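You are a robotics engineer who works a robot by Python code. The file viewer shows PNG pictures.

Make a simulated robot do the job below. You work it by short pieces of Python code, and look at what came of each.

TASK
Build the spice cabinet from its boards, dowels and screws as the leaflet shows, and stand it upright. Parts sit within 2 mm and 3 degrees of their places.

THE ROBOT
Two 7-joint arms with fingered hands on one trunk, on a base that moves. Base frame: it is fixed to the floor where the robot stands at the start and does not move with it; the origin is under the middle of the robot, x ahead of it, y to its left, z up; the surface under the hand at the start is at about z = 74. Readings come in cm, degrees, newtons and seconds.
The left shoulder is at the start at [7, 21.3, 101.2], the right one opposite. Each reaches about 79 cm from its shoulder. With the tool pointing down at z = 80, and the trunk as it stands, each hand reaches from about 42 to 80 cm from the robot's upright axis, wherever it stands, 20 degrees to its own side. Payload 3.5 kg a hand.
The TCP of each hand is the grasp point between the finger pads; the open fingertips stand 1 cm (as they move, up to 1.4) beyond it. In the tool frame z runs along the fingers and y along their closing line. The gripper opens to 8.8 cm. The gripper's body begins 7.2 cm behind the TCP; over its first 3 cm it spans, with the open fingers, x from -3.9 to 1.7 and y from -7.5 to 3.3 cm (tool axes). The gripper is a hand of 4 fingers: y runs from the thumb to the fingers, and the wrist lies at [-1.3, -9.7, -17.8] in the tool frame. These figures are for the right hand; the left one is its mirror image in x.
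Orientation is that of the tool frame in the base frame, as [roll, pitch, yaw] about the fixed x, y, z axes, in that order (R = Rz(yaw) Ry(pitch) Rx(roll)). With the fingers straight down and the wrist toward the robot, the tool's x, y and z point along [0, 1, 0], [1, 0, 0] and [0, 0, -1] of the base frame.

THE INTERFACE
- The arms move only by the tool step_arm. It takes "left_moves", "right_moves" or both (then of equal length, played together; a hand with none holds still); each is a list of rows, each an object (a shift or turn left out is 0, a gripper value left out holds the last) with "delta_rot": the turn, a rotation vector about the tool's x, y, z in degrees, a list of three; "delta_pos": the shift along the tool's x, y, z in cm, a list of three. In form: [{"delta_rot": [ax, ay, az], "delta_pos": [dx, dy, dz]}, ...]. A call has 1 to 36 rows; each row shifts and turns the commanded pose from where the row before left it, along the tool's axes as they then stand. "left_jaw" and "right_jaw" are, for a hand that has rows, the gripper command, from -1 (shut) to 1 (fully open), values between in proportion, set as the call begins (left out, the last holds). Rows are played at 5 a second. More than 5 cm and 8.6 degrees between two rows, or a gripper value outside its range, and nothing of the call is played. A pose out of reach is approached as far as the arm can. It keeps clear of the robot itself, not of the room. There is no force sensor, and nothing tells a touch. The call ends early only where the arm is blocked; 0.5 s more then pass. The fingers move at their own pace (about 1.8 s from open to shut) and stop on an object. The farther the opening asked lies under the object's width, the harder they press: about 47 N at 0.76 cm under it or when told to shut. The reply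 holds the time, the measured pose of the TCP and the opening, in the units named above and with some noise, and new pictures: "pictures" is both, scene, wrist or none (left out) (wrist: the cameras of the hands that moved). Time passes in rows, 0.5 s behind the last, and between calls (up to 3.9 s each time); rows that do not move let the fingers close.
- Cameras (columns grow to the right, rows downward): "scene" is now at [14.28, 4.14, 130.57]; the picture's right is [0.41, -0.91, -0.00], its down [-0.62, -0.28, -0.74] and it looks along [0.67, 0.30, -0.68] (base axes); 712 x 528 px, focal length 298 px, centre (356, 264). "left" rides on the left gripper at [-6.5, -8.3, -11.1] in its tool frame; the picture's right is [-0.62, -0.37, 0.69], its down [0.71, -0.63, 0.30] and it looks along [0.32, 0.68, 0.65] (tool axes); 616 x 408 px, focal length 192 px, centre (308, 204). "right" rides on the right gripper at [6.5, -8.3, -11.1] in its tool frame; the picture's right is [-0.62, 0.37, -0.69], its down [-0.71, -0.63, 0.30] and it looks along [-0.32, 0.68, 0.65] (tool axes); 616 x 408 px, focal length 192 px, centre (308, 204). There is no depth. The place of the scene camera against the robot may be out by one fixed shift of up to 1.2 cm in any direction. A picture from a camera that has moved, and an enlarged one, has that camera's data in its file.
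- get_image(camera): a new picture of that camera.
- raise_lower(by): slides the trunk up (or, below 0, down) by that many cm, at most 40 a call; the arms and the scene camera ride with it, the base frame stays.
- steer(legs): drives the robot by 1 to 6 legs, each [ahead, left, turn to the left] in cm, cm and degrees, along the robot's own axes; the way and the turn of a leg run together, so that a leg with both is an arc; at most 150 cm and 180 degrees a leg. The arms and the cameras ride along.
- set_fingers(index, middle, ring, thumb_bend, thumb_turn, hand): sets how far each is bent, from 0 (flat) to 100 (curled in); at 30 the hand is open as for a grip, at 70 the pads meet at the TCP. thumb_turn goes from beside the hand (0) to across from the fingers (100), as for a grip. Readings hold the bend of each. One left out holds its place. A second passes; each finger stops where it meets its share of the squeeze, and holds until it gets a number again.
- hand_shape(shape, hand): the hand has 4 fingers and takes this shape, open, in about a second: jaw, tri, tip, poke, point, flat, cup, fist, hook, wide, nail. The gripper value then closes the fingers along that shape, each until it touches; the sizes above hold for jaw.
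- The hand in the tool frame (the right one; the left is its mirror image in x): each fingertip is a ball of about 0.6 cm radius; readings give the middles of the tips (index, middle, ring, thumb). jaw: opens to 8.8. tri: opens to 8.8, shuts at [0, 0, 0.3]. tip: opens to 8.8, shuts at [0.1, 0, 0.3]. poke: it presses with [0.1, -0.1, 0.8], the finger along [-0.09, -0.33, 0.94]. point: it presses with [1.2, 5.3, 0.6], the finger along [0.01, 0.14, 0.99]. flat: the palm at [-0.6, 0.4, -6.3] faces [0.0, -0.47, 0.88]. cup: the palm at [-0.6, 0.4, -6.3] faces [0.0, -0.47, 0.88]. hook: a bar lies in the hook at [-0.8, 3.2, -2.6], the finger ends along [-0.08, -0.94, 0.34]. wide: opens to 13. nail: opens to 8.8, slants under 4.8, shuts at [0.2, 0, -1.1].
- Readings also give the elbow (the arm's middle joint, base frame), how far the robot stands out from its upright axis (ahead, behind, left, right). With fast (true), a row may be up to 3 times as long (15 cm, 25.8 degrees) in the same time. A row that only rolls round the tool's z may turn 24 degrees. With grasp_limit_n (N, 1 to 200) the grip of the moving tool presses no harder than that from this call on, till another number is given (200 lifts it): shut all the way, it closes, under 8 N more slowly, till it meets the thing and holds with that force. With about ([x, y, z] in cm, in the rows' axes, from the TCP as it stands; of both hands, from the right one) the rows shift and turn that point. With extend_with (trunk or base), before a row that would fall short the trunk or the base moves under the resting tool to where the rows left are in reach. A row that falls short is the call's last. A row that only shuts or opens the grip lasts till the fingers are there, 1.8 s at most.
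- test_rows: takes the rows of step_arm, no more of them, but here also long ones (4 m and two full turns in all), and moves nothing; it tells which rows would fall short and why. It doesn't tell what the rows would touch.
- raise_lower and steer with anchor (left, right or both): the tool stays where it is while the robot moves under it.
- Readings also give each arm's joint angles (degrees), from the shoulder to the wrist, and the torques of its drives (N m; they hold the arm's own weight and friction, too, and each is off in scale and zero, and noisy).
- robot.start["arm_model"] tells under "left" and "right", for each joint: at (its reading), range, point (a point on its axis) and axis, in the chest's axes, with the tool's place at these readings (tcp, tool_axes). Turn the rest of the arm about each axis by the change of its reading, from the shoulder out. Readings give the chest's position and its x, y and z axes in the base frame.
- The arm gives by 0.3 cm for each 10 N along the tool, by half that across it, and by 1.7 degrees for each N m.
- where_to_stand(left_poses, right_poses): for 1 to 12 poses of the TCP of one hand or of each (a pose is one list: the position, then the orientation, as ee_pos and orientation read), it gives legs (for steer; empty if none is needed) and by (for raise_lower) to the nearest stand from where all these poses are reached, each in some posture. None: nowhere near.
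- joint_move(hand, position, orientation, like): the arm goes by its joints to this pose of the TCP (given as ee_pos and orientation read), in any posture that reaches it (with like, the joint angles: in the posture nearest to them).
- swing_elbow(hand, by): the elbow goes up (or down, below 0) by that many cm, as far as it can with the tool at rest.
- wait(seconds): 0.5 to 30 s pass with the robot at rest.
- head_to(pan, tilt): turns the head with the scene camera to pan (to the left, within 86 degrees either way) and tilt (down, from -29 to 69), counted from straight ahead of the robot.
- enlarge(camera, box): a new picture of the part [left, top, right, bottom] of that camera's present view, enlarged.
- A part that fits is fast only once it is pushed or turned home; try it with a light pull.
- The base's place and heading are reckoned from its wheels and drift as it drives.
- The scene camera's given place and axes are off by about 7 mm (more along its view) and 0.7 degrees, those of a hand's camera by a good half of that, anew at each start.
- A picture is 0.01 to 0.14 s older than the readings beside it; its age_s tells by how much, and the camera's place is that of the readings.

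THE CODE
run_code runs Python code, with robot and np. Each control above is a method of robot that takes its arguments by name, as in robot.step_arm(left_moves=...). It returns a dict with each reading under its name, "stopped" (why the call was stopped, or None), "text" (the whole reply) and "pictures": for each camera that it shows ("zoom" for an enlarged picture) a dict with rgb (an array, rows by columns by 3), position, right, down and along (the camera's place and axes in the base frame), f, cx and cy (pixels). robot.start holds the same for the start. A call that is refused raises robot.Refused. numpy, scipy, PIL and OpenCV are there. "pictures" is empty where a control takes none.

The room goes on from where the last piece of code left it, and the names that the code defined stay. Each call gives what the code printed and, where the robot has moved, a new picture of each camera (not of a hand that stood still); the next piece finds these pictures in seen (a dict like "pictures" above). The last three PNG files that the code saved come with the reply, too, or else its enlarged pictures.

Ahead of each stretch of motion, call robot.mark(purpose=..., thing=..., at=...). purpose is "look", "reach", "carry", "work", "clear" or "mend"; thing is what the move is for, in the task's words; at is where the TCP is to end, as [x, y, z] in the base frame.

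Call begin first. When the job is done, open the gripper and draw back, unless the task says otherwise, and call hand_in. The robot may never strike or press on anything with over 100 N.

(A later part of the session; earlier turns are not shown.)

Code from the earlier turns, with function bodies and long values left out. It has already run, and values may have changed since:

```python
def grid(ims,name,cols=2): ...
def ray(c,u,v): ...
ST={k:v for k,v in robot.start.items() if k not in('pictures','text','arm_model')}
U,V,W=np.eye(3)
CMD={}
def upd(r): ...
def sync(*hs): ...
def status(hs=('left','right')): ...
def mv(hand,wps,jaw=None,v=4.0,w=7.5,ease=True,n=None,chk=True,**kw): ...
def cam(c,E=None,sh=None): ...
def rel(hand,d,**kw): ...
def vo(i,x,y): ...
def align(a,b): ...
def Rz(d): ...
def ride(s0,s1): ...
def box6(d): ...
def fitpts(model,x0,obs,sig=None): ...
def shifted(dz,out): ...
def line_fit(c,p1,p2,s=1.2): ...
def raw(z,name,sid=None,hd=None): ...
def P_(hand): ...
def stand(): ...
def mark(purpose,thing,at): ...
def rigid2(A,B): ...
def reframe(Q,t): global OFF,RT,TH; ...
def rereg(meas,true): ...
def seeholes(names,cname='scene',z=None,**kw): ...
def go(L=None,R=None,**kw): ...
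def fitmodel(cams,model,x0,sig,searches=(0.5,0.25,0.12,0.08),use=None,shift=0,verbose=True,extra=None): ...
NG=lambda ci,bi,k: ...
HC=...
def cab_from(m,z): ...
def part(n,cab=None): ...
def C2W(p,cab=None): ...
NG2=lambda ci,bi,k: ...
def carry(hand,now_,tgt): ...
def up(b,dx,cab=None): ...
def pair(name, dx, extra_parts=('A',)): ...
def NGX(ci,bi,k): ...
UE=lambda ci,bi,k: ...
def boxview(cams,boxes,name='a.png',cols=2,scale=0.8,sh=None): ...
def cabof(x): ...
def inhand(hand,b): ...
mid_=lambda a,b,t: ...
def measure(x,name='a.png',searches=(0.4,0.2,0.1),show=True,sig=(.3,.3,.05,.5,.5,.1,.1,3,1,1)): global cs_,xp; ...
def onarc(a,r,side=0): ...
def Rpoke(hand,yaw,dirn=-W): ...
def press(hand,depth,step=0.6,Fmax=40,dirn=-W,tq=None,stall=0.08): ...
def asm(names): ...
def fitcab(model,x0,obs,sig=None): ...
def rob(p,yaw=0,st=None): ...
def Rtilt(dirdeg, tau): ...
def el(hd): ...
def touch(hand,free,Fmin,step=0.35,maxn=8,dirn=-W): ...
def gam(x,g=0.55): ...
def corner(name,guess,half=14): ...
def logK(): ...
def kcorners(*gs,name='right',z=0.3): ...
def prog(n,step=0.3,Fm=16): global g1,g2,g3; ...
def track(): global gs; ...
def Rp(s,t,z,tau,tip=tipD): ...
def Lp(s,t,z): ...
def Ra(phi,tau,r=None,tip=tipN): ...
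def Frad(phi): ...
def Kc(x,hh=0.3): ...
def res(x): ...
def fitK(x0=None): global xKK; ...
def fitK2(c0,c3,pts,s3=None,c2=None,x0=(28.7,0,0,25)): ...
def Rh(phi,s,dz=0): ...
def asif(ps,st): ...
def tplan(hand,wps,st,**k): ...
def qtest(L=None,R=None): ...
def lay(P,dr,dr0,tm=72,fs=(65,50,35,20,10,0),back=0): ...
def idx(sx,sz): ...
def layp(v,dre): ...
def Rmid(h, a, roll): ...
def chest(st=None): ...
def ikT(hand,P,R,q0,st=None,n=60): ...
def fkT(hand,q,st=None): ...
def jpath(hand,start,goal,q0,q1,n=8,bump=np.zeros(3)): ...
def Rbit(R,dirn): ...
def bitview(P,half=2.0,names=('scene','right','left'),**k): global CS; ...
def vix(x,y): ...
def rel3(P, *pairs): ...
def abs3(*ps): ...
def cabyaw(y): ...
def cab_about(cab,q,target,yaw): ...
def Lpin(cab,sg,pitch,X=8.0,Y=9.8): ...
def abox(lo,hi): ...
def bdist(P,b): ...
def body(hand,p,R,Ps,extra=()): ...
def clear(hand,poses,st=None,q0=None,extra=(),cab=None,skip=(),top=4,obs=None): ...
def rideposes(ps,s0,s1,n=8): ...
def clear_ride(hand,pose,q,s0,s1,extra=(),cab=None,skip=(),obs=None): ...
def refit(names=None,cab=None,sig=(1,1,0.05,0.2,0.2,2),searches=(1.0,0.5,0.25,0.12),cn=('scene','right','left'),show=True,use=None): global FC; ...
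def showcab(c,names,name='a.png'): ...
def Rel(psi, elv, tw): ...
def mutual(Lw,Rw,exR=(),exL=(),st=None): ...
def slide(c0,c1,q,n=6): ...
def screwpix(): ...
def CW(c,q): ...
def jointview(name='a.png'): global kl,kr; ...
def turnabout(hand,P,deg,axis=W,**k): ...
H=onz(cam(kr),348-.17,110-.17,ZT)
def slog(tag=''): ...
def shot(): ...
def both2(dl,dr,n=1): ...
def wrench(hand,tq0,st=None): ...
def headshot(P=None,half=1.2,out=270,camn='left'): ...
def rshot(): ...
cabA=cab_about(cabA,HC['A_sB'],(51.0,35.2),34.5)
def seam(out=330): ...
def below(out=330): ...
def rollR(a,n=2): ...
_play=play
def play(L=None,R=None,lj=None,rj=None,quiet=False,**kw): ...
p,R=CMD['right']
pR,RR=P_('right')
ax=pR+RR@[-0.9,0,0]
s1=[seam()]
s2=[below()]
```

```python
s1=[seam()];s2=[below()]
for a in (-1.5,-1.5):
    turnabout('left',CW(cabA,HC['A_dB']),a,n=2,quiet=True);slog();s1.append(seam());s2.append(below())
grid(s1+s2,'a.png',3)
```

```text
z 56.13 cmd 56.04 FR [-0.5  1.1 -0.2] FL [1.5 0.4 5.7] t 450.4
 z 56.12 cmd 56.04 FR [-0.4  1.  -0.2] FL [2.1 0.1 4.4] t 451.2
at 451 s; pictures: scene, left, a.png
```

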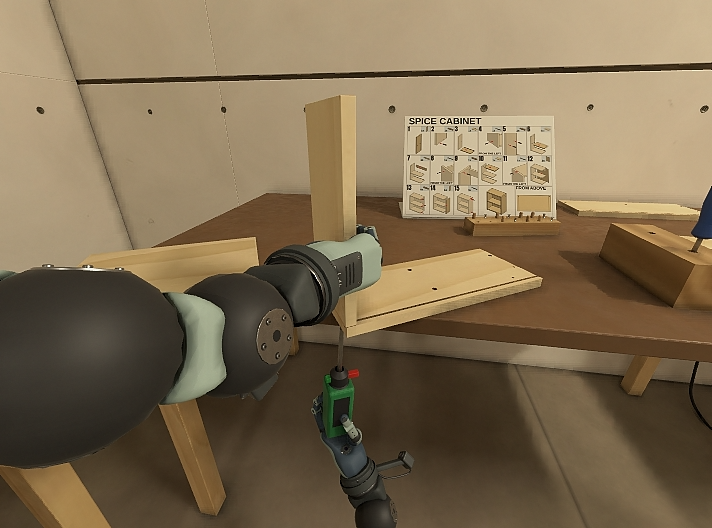

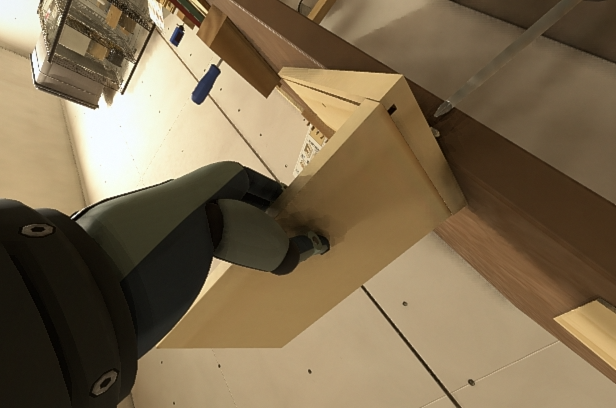

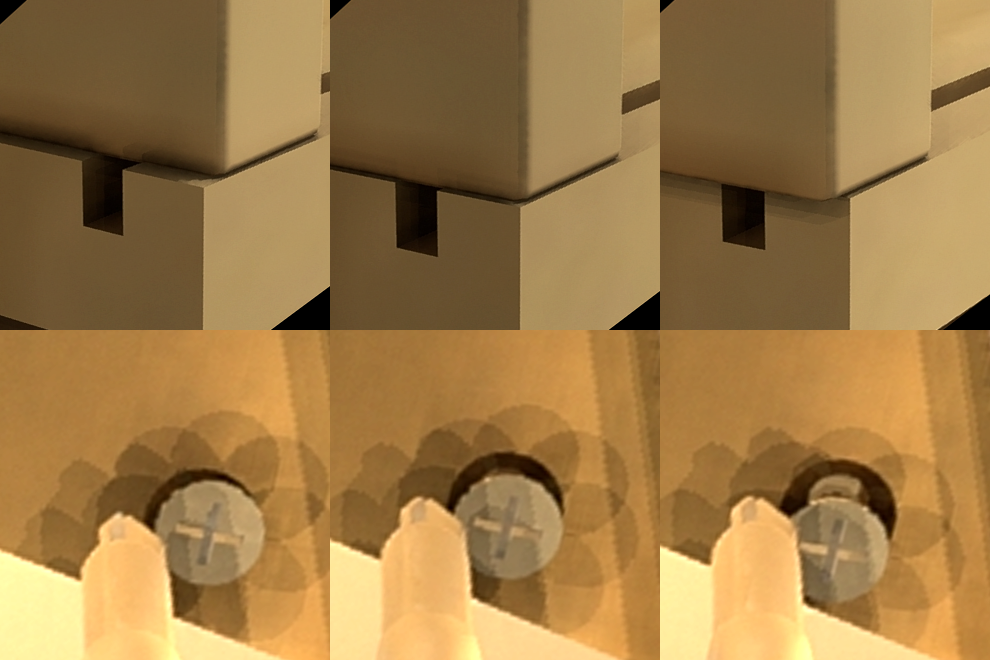

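```python
turnabout('left',CW(cabA,HC['A_dB']),1.3,n=2,quiet=True);s1=[seam()];s2=[below()];slog()
rel('left',-W*0.45,n=2,quiet=True);slog();s1.append(seam());s2.append(below())
grid(s1+s2,'b.png',2)
bitview(H-W*0.8,half=2.0,names=('right','left'),gain=1.6)
```

```text
z 56.09 cmd 56.04 FR [-0.5  0.6 -0.3] FL [-0.2  2.1  5.3] t 452.1
 z 56.12 cmd 56.04 FR [-0.1  0.7  0.1] FL [-0.2  2.5 12.4] t 452.7
at 453 s; pictures: scene, b.png, a.png
```

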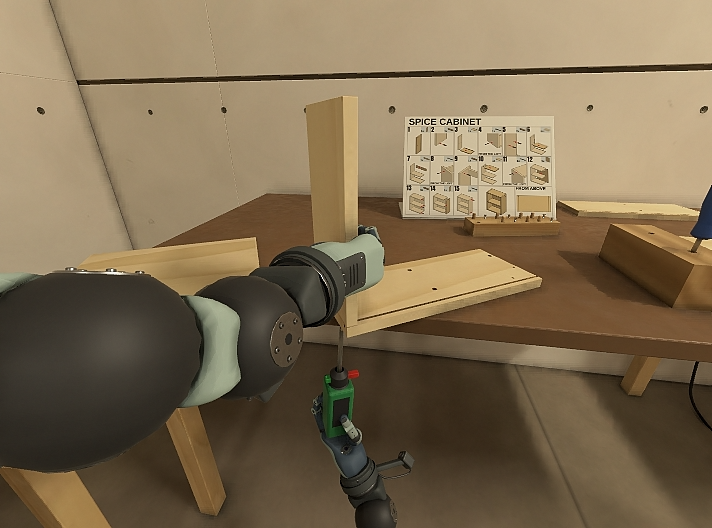

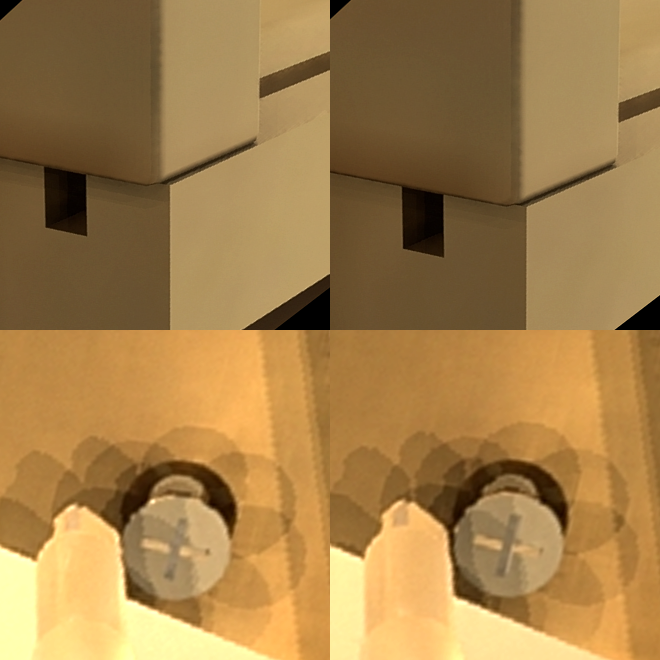

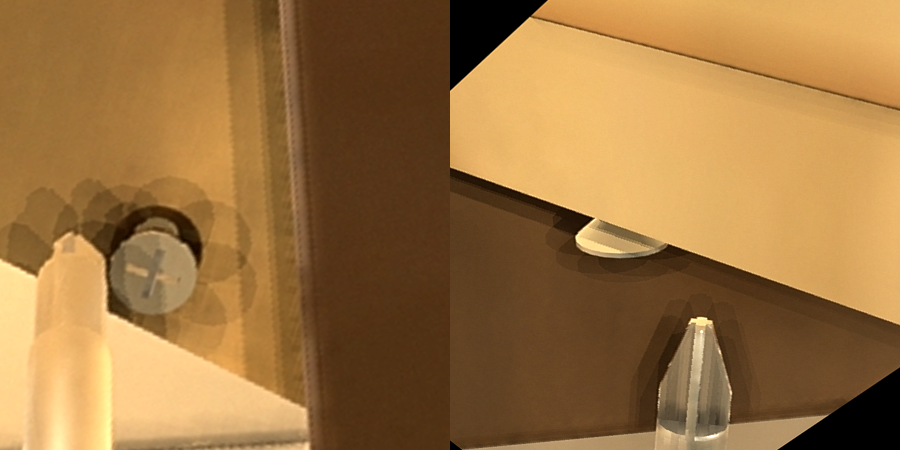

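```python
d=rel3(H,((68,243),(153,272)),((701,321),(621,243)))
mv('right',[CMD['right'][0]+d*[1,1,0]+W*0.2,CMD['right'][0]+d-W*0.15],v=0.5,quiet=True);slog()
bitview(H-W*0.8,half=2.0,names=('right','left'),gain=1.6)
```

```text
rel [0.74 0.54 0.52] res [ 0.    0.02  0.02 -0.01]
 z 56.43 cmd 56.41 FR [-0.9  0.6 -0.8] FL [ 0.6  2.1 12.2] t 453.8
at 454 s; pictures: scene, right, a.png
```

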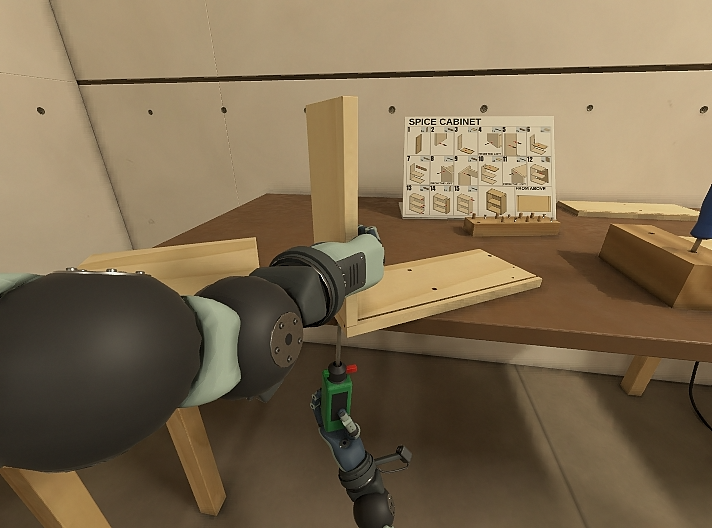

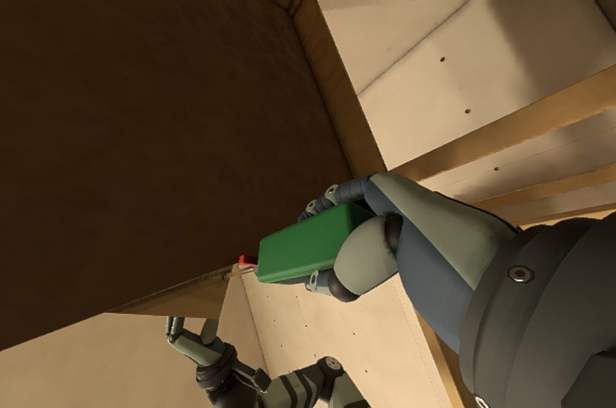

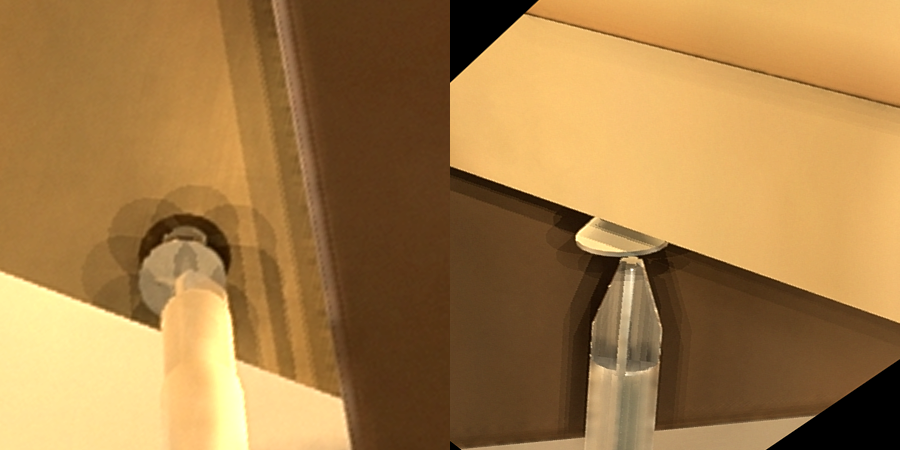

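```python
d=rel3(H,((194,284),(182,281)),((631,260),(621,243)))
def shaftdir(*segs):
    ns=[]
    for p1,p2 in segs:
        i=vix(*p1);v,a,b=vo(i,*p1);_,d1=ray(cam(v),a,b);v,a,b=vo(i,*p2);_,d2=ray(cam(v),a,b);n=np.cross(d1,d2);ns.append(n/np.linalg.norm(n))
    a=np.linalg.svd(np.array(ns))[2][-1];a*=np.sign(a[2]);print('axis',a,'tilt %.1f'%np.degrees(np.arccos(abs(a[2]))));return a
ax_=shaftdir(((198,330),(210,445)),((626,370),(620,445)))
tipW=abs3((194,284),(631,260));pR,RR=P_('right');BT=RR.T@(tipW-pR);BA=RR.T@ax_;print(BT,BA)
p,R=CMD['right'];R2=align(ax_,W)@R;p2=p+R@BT-R2@BT+d*[1,1,0]
mv('right',[(p2,R2)],n=3,quiet=True)
bitview(H-W*0.8,half=2.0,names=('right','left'),gain=1.6)
```

```text
rel [-0.11  0.07  0.22] res [ 0.01  0.04  0.04 -0.01]
axis [-0.04 -0.08  1.  ] tilt 4.9
abs (array([51.4 , 35.36, 73.11]), array([0.01, 0.01]))
[-1.79 -0.99 16.63] [-0.03 -0.07  1.  ]
at 455 s; pictures: scene, right, a.png
```

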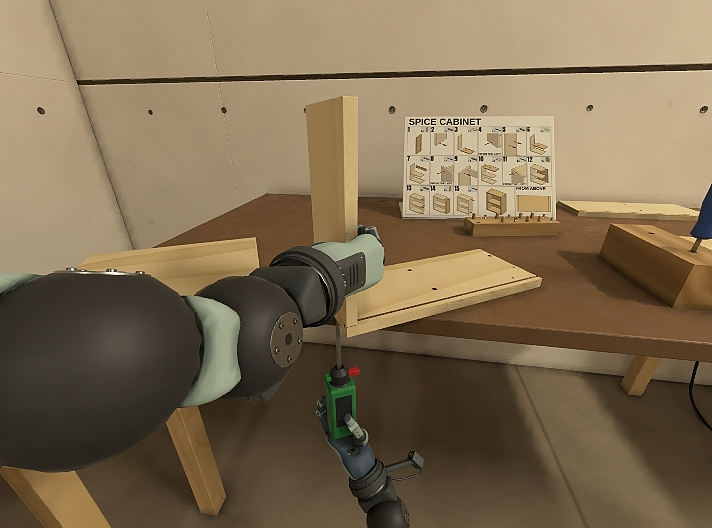

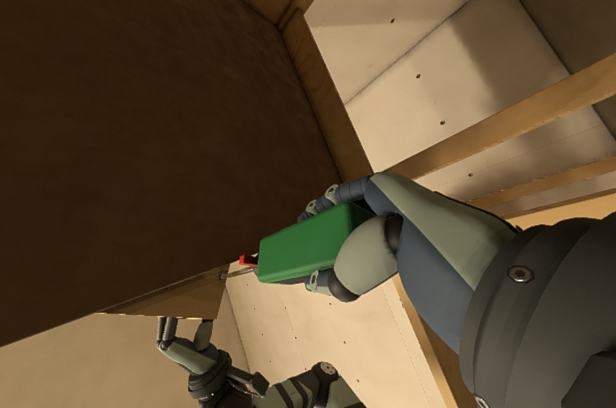

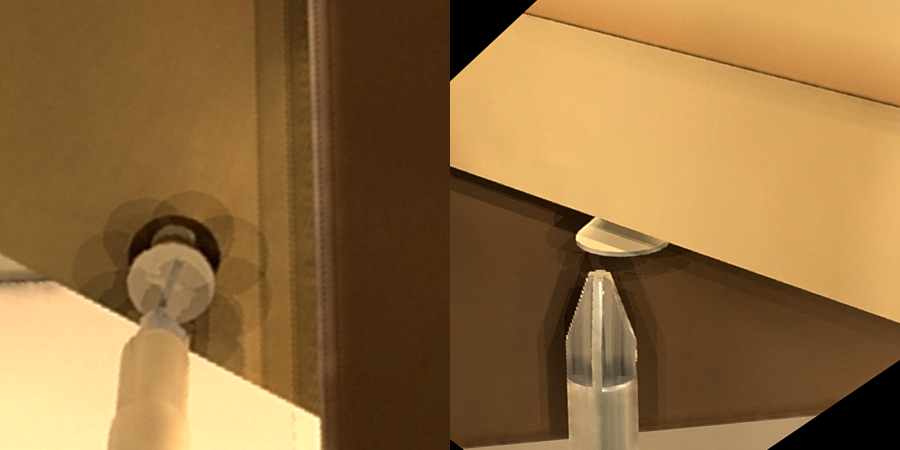

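```python
d=rel3(H,((161,316),(171,284)),((600,273),(621,243)))
mv('right',[CMD['right'][0]+d*[1,1,0]+W*0.1,CMD['right'][0]+d+W*0.25],v=0.3,quiet=True);slog()
bitview(H-W*0.8,half=2.0,names=('right','left'),gain=1.6)
```

```text
rel [ 0.1  -0.21  0.23] res [ 0.  0.  0. -0.]
 z 56.70 cmd 56.87 FR [-0.4  3.3 -4.8] FL [ 1.2  1.9 12.2] t 455.9
at 456 s; pictures: scene, right, a.png
```

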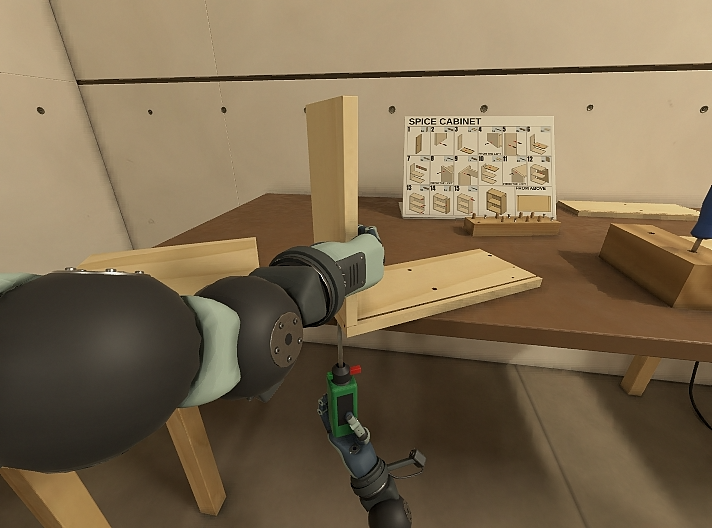

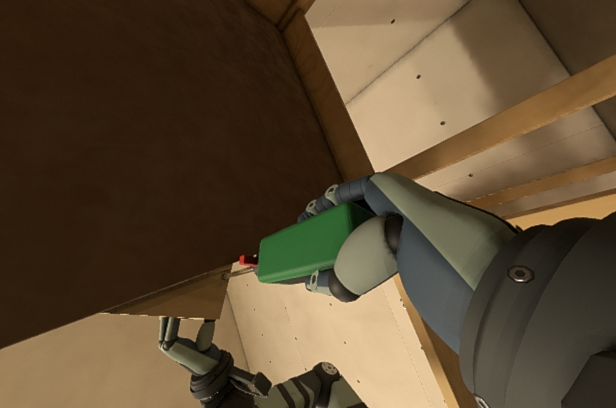

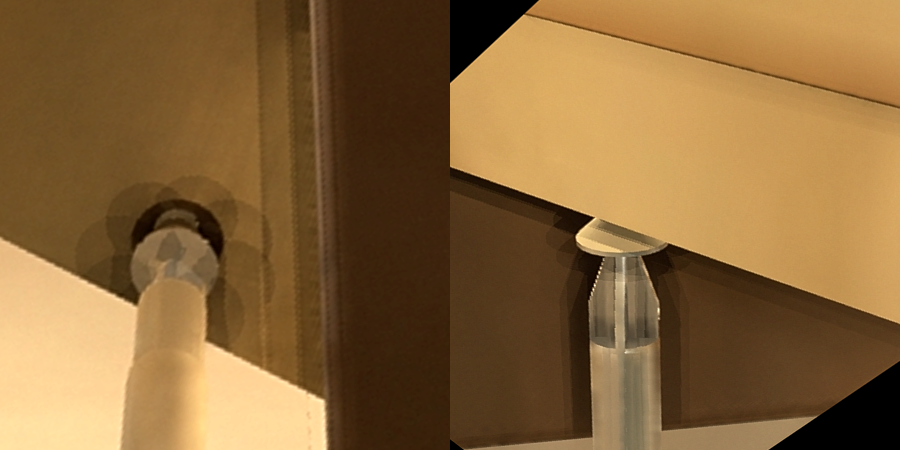

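```python
mark('work','screw',CMD['right'][0]+W*0.9)
shots=[];s1=[];HS=H-W*0.4
both2(-0.8,0.35,n=3)
for i in range(3):
    slog();print(ST['right_fingertips']);headshot(HS,out=330);s1.append(seam())
    if i<2: both2(0,0.12,n=2)
grid(shots+s1,'a.png',3)
```

```text
z 56.86 cmd 57.22 FR [ 1.5  3.6 -8.4] FL [ 1.9  1.8 23.2] t 456.8
[[0.67, 1.53, 0.27], [-0.58, 2.3, 0.3], [-2.32, 3.08, 0.01], [-2.46, -2.1, -0.44]]
 z 56.88 cmd 57.34 FR [  0.7   2.1 -10.8] FL [ 3.3  0.3 22.8] t 457.4
[[0.67, 1.53, 0.27], [-0.58, 2.3, 0.3], [-2.32, 3.08, 0.01], [-2.46, -2.1, -0.44]]
 z 56.90 cmd 57.46 FR [  1.3   3.2 -13.1] FL [ 1.9  0.6 22.5] t 458.4
[[0.67, 1.53, 0.27], [-0.58, 2.3, 0.3], [-2.32, 3.08, 0.01], [-2.46, -2.1, -0.44]]
at 458 s; pictures: scene, right, a.png
```

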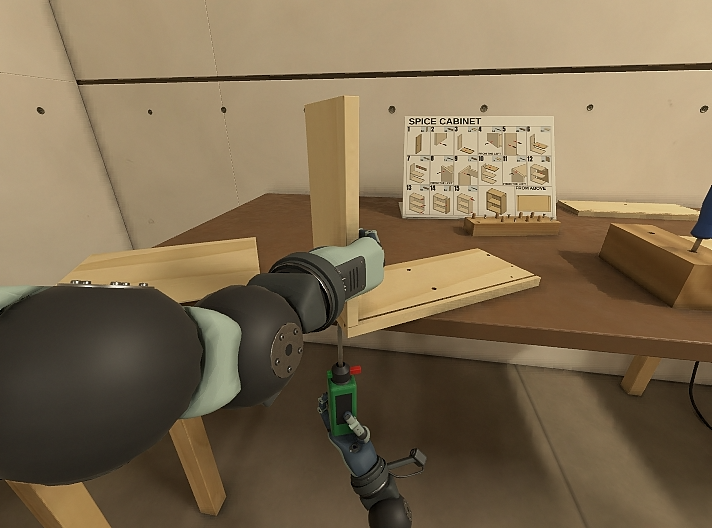

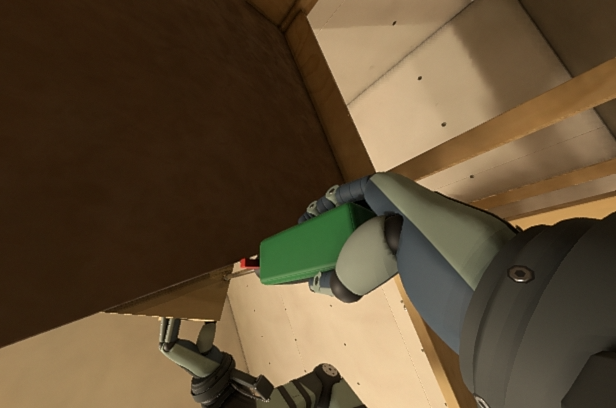

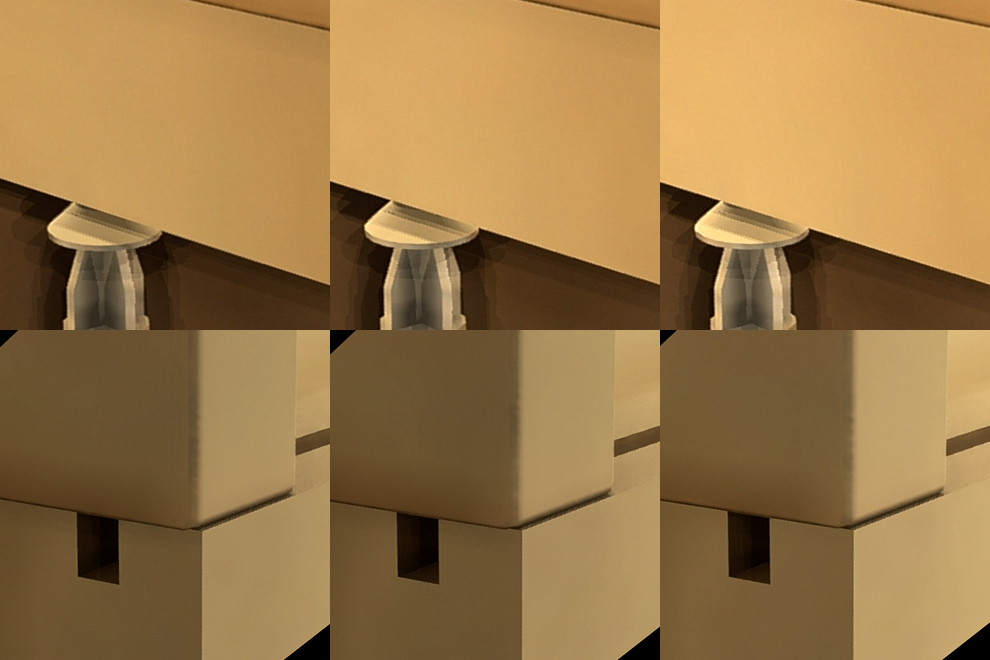

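```python
shots=[];s1=[];s2=[]
for i in range(4):
    turnabout('left',CW(cabA,HC['A_dB']),0.5,n=1,quiet=True)
    slog();print(ST['right_fingertips'][3]);headshot(HS,out=330);s1.append(seam());s2.append(below())
    if ST['right_fingertips'][3][0]<-3.0: break
grid(shots+s1+s2,'a.png',len(shots))
```

```text
z 56.90 cmd 57.46 FR [  1.2   2.7 -13.7] FL [-1.2  2.  22.7] t 458.8
[-2.5, -2.18, -0.36]
 z 56.90 cmd 57.46 FR [  0.3   1.8 -14.4] FL [ 2.   0.4 21.7] t 459.4
[-2.38, -2.22, -0.3]
 z 56.90 cmd 57.46 FR [  0.7   1.7 -14.2] FL [-0.3  0.2 21.3] t 460.1
[-2.24, -2.16, -0.27]
 z 56.90 cmd 57.46 FR [ -0.2   1.2 -14.6] FL [ 0.7  0.3 21.6] t 460.8
[-2.24, -2.16, -0.27]
at 461 s; pictures: scene, a.png
```

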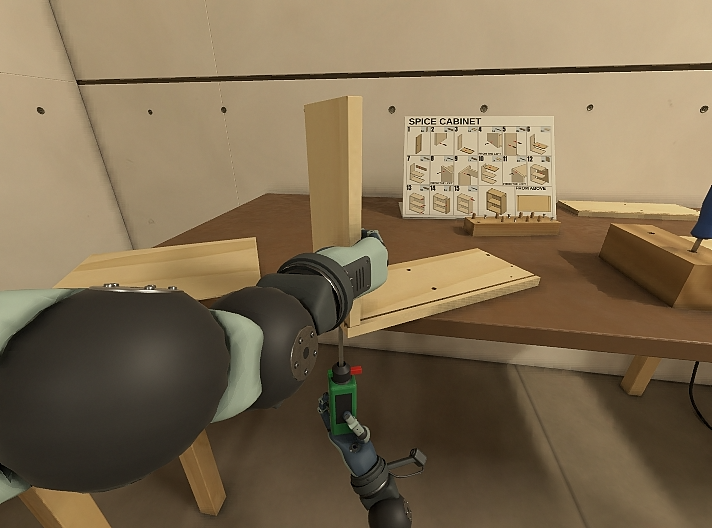

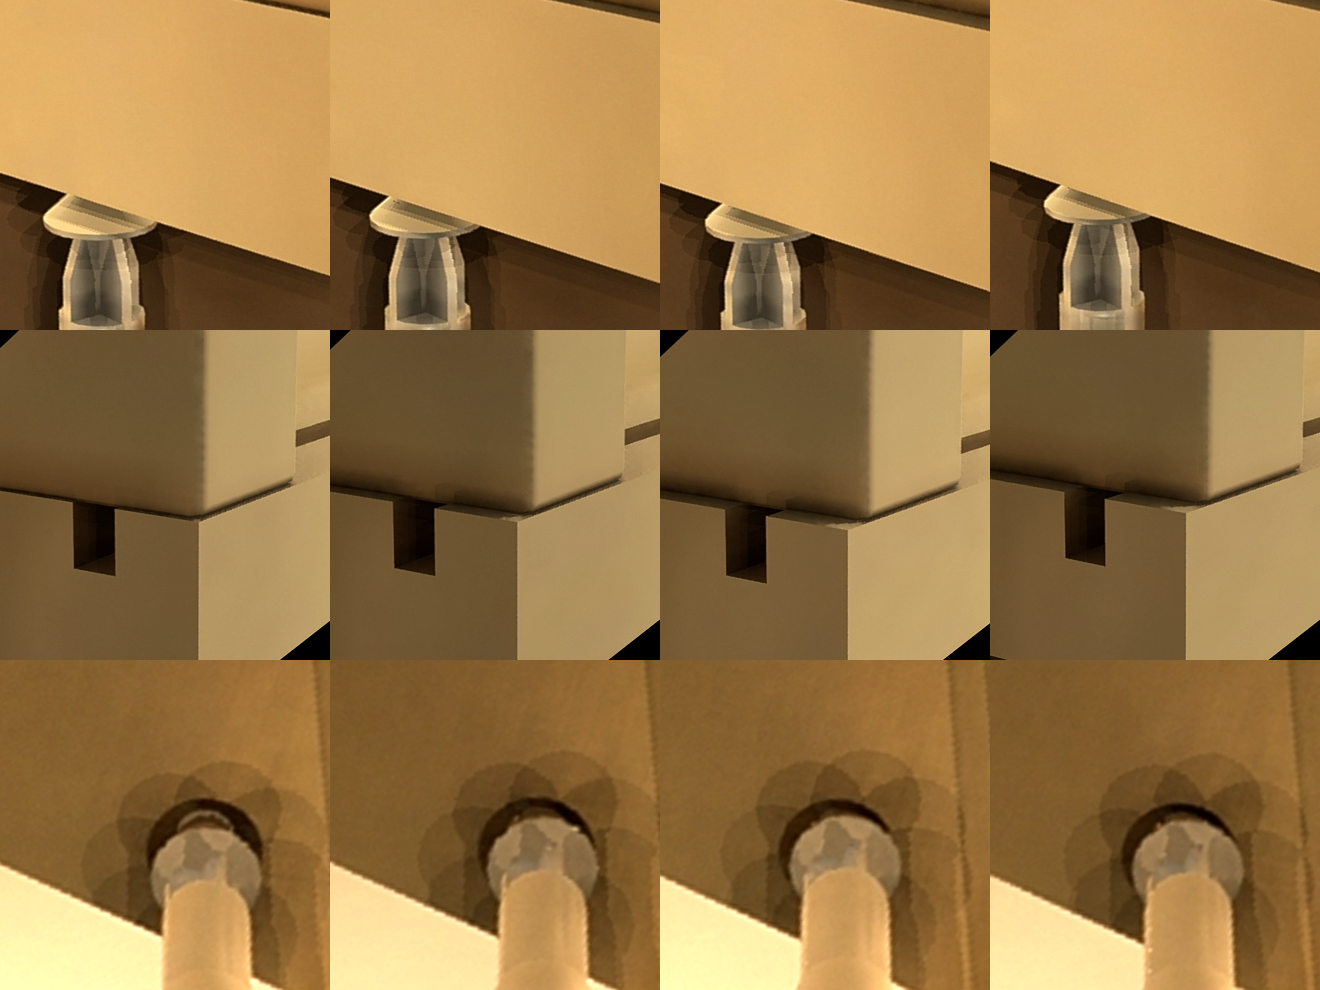

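```python
both2(0.25,-0.42,n=2);slog()
def rollB(a,n=2):
    p,R=CMD['right'];ax=p+R@BT;mv('right',[(ax+Rz(a)@(p-ax),Rz(a)@R)],n=n,quiet=True)
shots=[];s2=[];headshot(H-W*0.8,out=270);s2.append(below(270));q0_=np.array(ST['right_joint torques'])
for i in range(4):
    rollB(10);print(ST['right_fingertips'],(np.array(ST['right_joint torques'])-q0_).round(2),ST['right_joint angles'][4:]);slog();headshot(H-W*0.8,out=270);s2.append(below(270))
    if ST['right_fingertips'][3][0]<-2.9: break
grid(shots+s2,'a.png',len(shots))
```

```text
z 56.99 cmd 57.04 FR [ 1.2  1.9 -5.9] FL [-1.3  1.2 17.5] t 461.9
[[0.68, 1.64, 0.13], [-0.69, 2.42, 0.37], [-2.58, 2.72, 0.0], [-2.2, -2.15, -0.27]] [ 2.03  1.07  1.34  1.12 -0.74  0.34 -0.11] [-49.8, -36.0, 58.4]
 z 56.86 cmd 57.04 FR [-0.5  3.9 -9.2] FL [ 1.3  0.7 17.8] t 462.8
[[0.71, 1.44, 0.28], [-0.69, 2.42, 0.37], [-2.48, 2.82, -0.02], [-2.47, -2.04, -0.41]] [ 1.35  1.33  1.31  0.65 -0.81  0.38 -0.02] [-46.4, -42.0, 67.1]
 z 56.96 cmd 57.04 FR [ 0.   5.  -7.9] FL [ 1.3  0.7 17.7] t 464.0
[[0.71, 1.44, 0.28], [-0.69, 2.42, 0.37], [-2.57, 2.73, 0.09], [-2.32, -2.08, -0.32]] [ 0.83  2.38  0.72 -0.39 -0.51  1.01 -0.15] [-43.2, -50.4, 76.1]
 z 57.06 cmd 57.04 FR [-1.9  5.2 -5.7] FL [ 0.   1.2 17.2] t 464.9
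[[0.71, 1.44, 0.28], [-0.64, 2.44, 0.44], [-2.57, 2.73, 0.09], [-2.32, -2.08, -0.32]] [ 1.91  1.37  1.1  -0.05 -0.51  1.15 -0.04] [-40.1, -59.6, 83.9]
 z 56.85 cmd 57.04 FR [-2.5  3.9 -8.1] FL [ 1.4  0.7 17.2] t 465.9
at 466 s; pictures: scene, right, a.png
```

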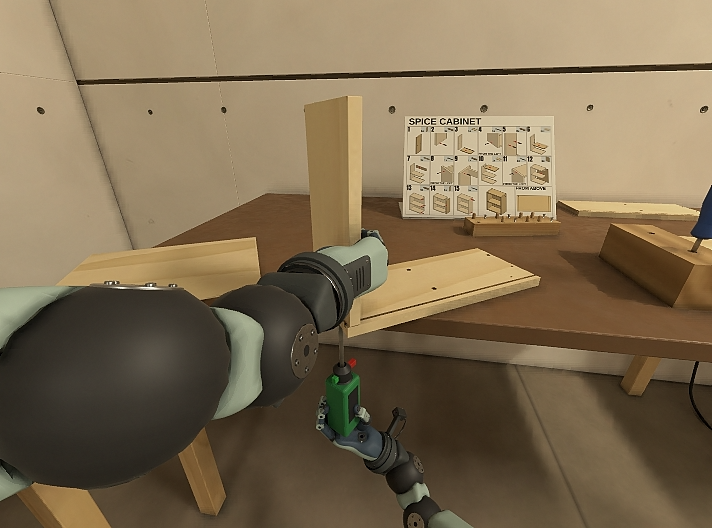

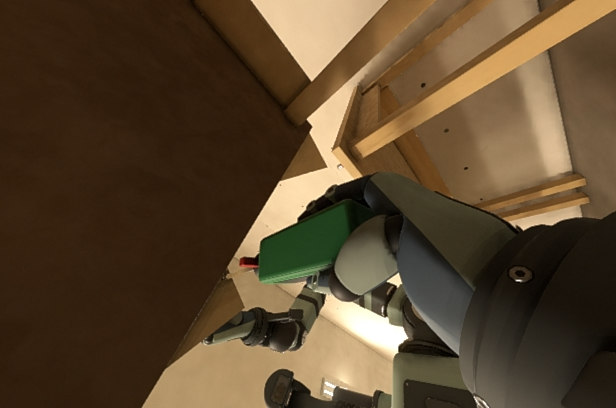

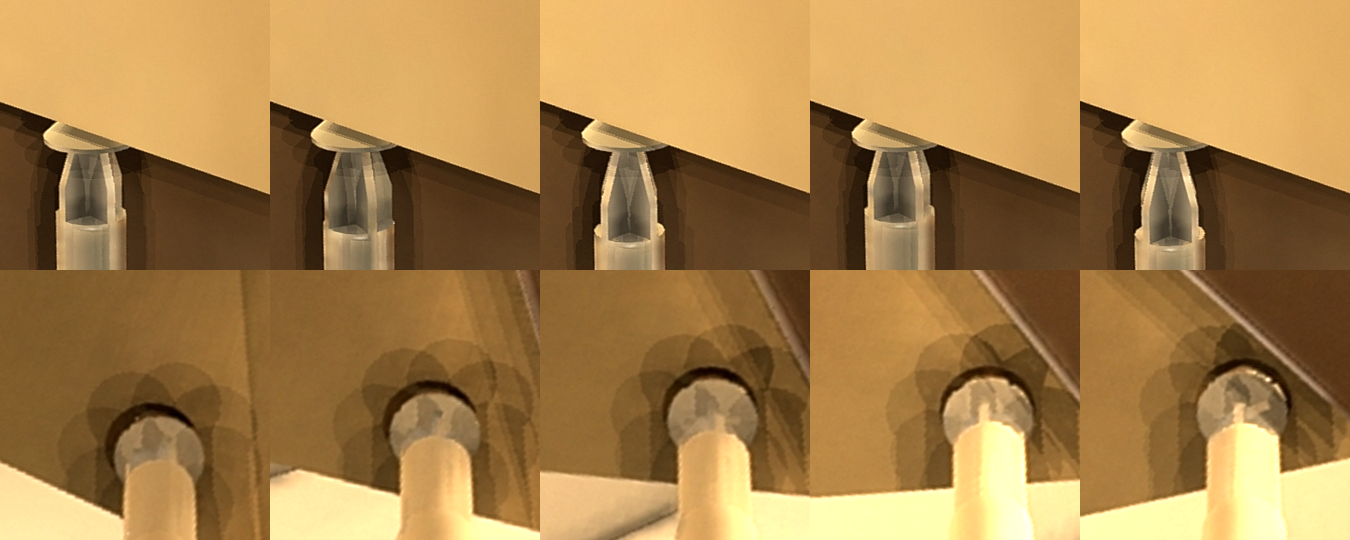

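```python
both2(-0.45,0.75,n=2);slog()
shots=[];headshot(H-W*0.8,out=270);q0_=np.array(ST['right_joint torques'])
for a in (10,10,10):
    rollB(a);print(ST['right_fingertips'],(np.array(ST['right_joint torques'])-q0_).round(2),ST['right_joint angles'][4:]);slog();headshot(H-W*0.8,out=270)
    if ST['right_fingertips'][3][0]<-2.9: break
grid(shots,'a.png',len(shots))
```

```text
z 57.17 cmd 57.79 FR [ -1.2   5.2 -17.9] FL [ 2.4 -0.  23.6] t 466.7
[[0.75, 1.37, 0.25], [-0.71, 2.4, 0.21], [-2.53, 2.67, -0.02], [-2.66, -2.02, -0.5]] [ 0.99 -0.94  0.76  0.22  0.18  0.14  0.12] [-36.2, -68.1, 91.0]
 z 57.22 cmd 57.79 FR [ -1.6   4.9 -20.5] FL [ 2.7 -0.4 23.5] t 467.5
[[0.75, 1.37, 0.25], [-0.71, 2.4, 0.21], [-2.53, 2.67, -0.02], [-2.66, -2.02, -0.5]] [ 1.98 -1.09 -0.23  0.74  0.85  0.47  0.14] [-31.2, -78.5, 96.8]
 z 57.25 cmd 57.79 FR [ -1.8   3.4 -21.8] FL [ 0.4 -0.4 23.9] t 468.3
[[0.7, 1.36, 0.1], [-0.71, 2.4, 0.21], [-2.53, 2.67, -0.02], [-2.65, -1.9, -0.52]] [ 2.87 -2.02 -0.88  0.19  1.55  0.73  0.1 ] [-24.6, -89.9, 101.0]
 z 57.31 cmd 57.79 FR [ -2.4   1.7 -23.3] FL [ 1.1 -1.5 23.5] t 469.3
at 470 s; pictures: scene, right, a.png
```

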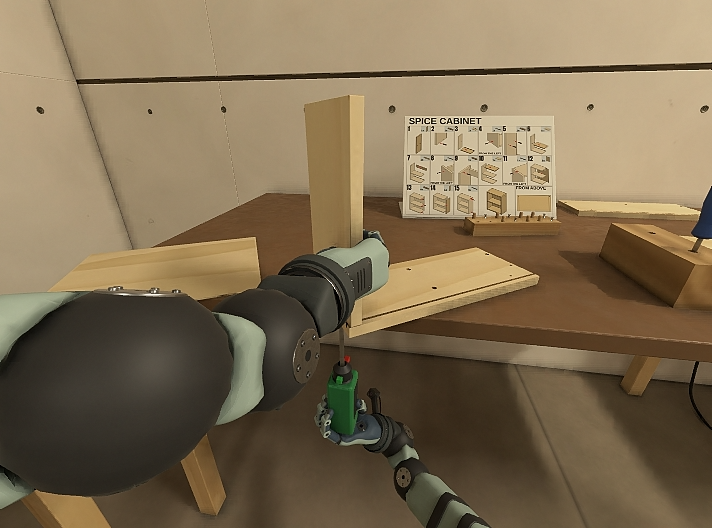

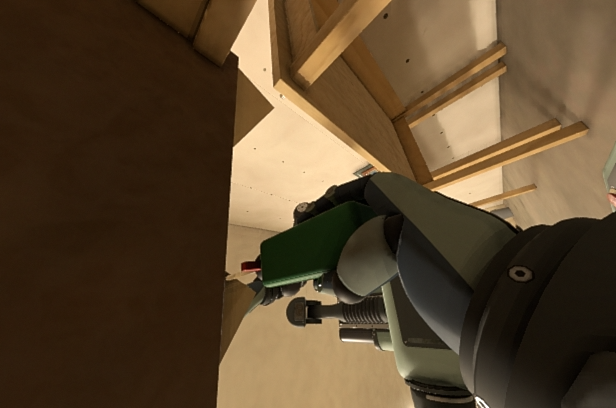

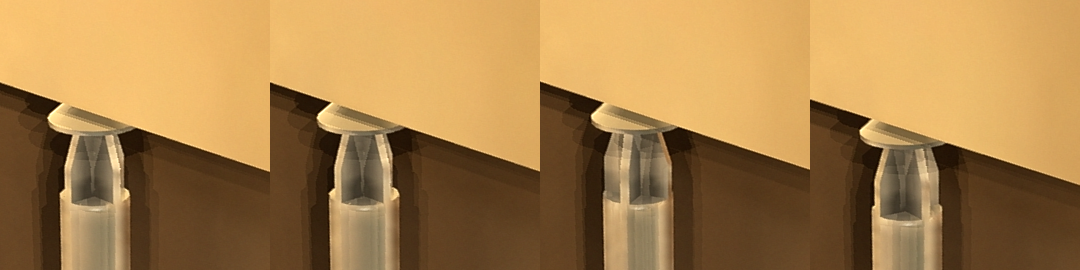

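```python
shots=[]
def hs(): headshot(H-W*0.6,out=270);slog();print('   ',ST['right_fingertips'][3],ST['left_fingertips'][3])
hs();upd(robot.wait(seconds=0.5));hs()
both2(-0.45,0.4,n=2);hs()
for i in range(2): upd(robot.wait(seconds=0.5));hs()
grid(shots,'a.png',5)
```

```text
z 57.31 cmd 57.79 FR [ -2.4   1.7 -23.3] FL [ 1.1 -1.5 23.5] t 469.3
    [-2.65, -1.9, -0.52] [0.56, -0.97, 0.06]
 z 57.32 cmd 57.79 FR [ -2.5   2.4 -21.6] FL [ 1.1 -1.7 22.9] t 472.7
    [-2.75, -1.9, -0.48] [0.56, -0.97, 0.06]
 z 57.53 cmd 58.19 FR [ -2.7   2.7 -25.8] FL [ 0.8 -1.6 27.1] t 473.7
    [-2.75, -1.9, -0.48] [0.67, -0.89, 0.14]
 z 57.46 cmd 58.19 FR [ -3.    2.8 -24.8] FL [ 1.6 -1.8 26.5] t 474.5
    [-2.75, -1.9, -0.48] [0.67, -0.89, 0.14]
 z 57.50 cmd 58.19 FR [ -2.7   2.9 -23.9] FL [ 1.7 -1.7 26.3] t 475.3
    [-2.75, -1.9, -0.48] [0.67, -0.89, 0.14]
at 475 s; pictures: scene, a.png
```

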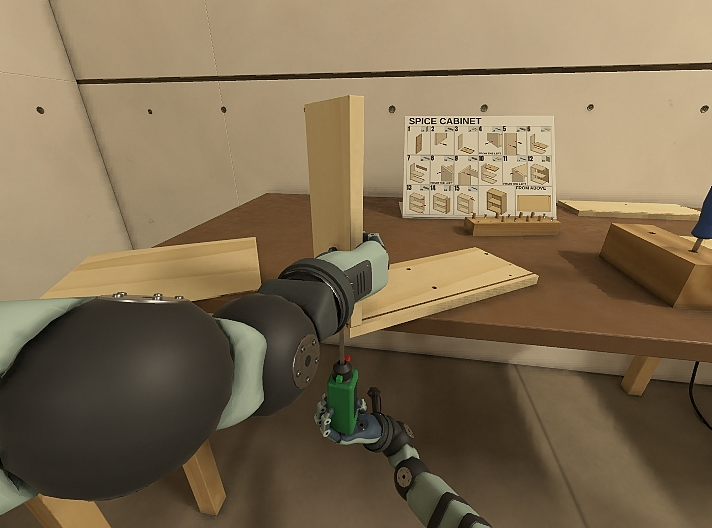

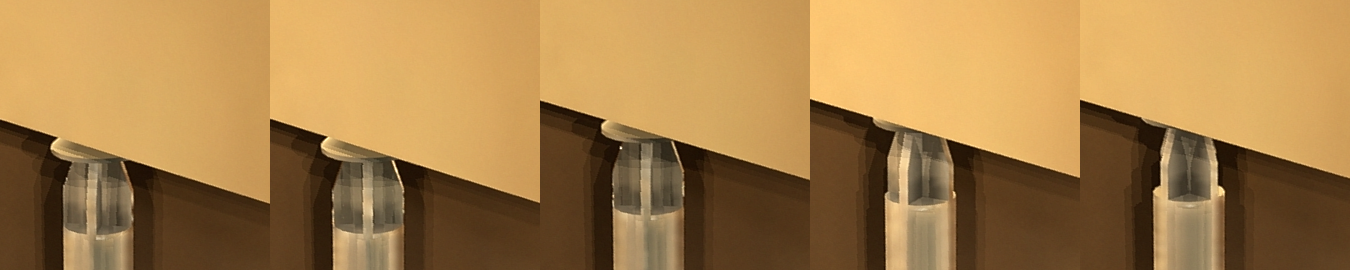

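```python
shots=[];s2=[]
def hs(): headshot(H-W*0.6,out=270);s2.append(below(270));slog();print('   ',ST['right_fingertips'][3],ST['left_fingertips'][3])
both2(-0.4,0.45,n=2);hs()
upd(robot.wait(seconds=0.6));hs()
if ST['right_fingertips'][3][0]>-3.3 and ST['left_fingertips'][3][0]<1.3:
    both2(-0.25,0.3,n=1);hs()
    upd(robot.wait(seconds=0.6));hs()
grid(shots+s2,'a.png',len(shots))
```

```text
z 57.73 cmd 58.64 FR [ -3.1   1.8 -31.6] FL [ 1.8 -2.7 29.7] t 476.0
    [-2.86, -1.88, -0.62] [0.74, -0.87, -0.01]
 z 57.83 cmd 58.64 FR [ -2.8   2.1 -29.3] FL [ 2.8 -3.4 28.4] t 477.1
    [-2.86, -1.88, -0.62] [0.74, -0.87, -0.01]
 z 58.02 cmd 58.94 FR [ -3.3   1.7 -32.8] FL [ 4.7 -3.1 27.7] t 478.3
    [-2.86, -1.88, -0.62] [0.92, -0.89, 0.0]
 z 58.01 cmd 58.94 FR [ -3.    1.2 -32.7] FL [ 4.8 -2.5 28.6] t 478.9
    [-2.95, -1.77, -0.61] [0.92, -0.89, 0.0]
at 479 s; pictures: scene, right, left, a.png
```

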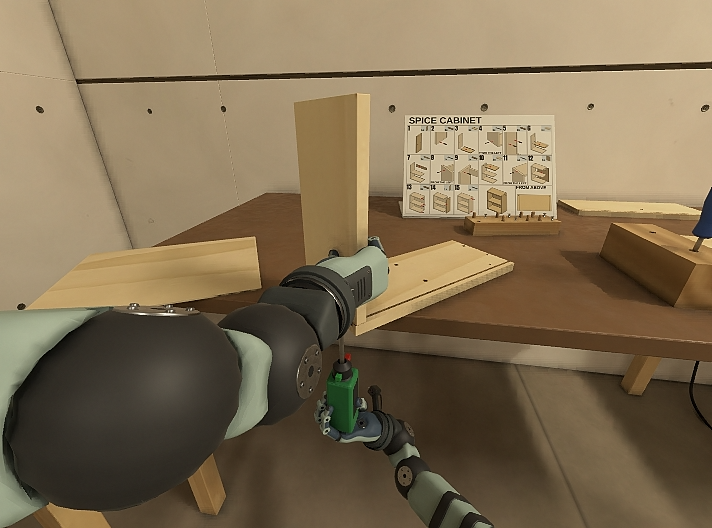

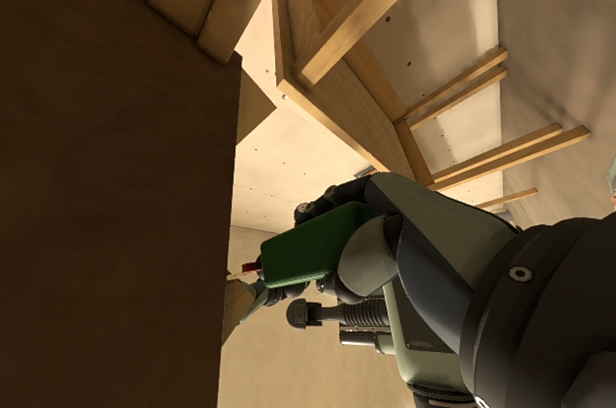

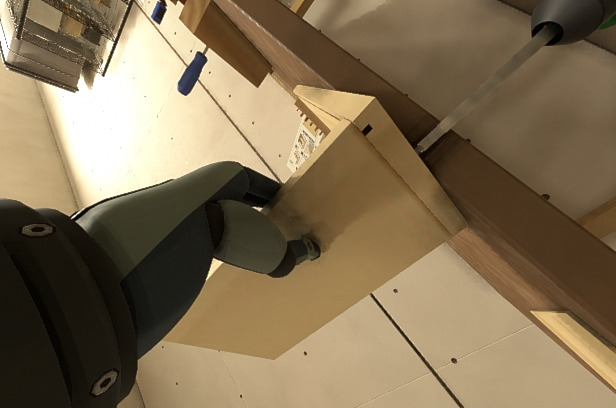

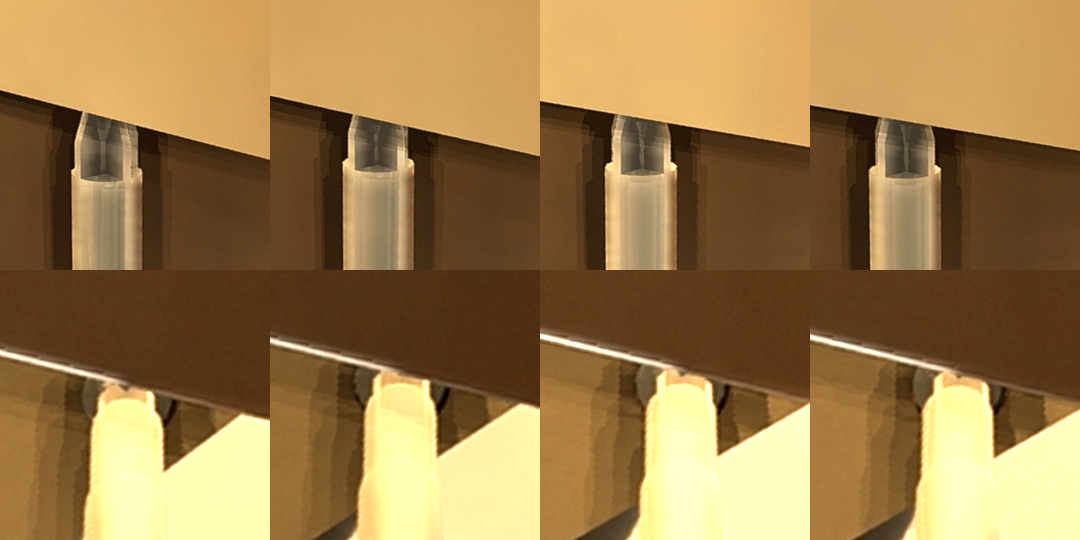

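```python
mark('clear','screw',CMD['right'][0]-W*4)
both2(1.55,-1.5,n=2);slog()
p,R=CMD['right'];ax=p+R@BT
mv('right',[p-W*1.5,(ax+Rz(-70)@(p-ax)-W*5-U*3,Rz(-70)@R)],v=2,quiet=True);slog();print(ST['right_fingertips'],ST['left_fingertips'])
cabA=cab_about(cabA,HC['A_sB'],(51.3,35.1),50)
c=refit(cn=('scene','left'),cab=cabA,sig=(1,1,0.3,1,1,4),searches=(1.5,0.8,0.4,0.2,0.1));cabA=c
grid([seam(400),below(400)],'b.png',2)
```

```text
z 57.46 cmd 57.44 FR [-4.   0.3 -3.1] FL [ 6.2  1.1 -2.6] t 480.3
 z 52.31 cmd 52.44 FR [0.4 2.5 1.6] FL [ 5.   0.9 -1.5] t 483.3
[[0.77, 1.2, 0.27], [-0.6, 2.43, 0.34], [-2.55, 2.71, 0.01], [-2.77, -1.94, -0.46]] [[-0.51, 1.13, 0.35], [0.58, 1.24, 0.43], [2.3, 1.27, 0.06], [0.62, -0.94, 0.03]]
fit [57.58 42.09 75.74  0.69 -0.74 -5.32] n 375 inl 237 edges 23 sd [0.02 0.01 0.02 0.06 0.07 0.07] shift 
yaw 44.68
at 483 s; pictures: scene, right, left, a.png, b.png
```

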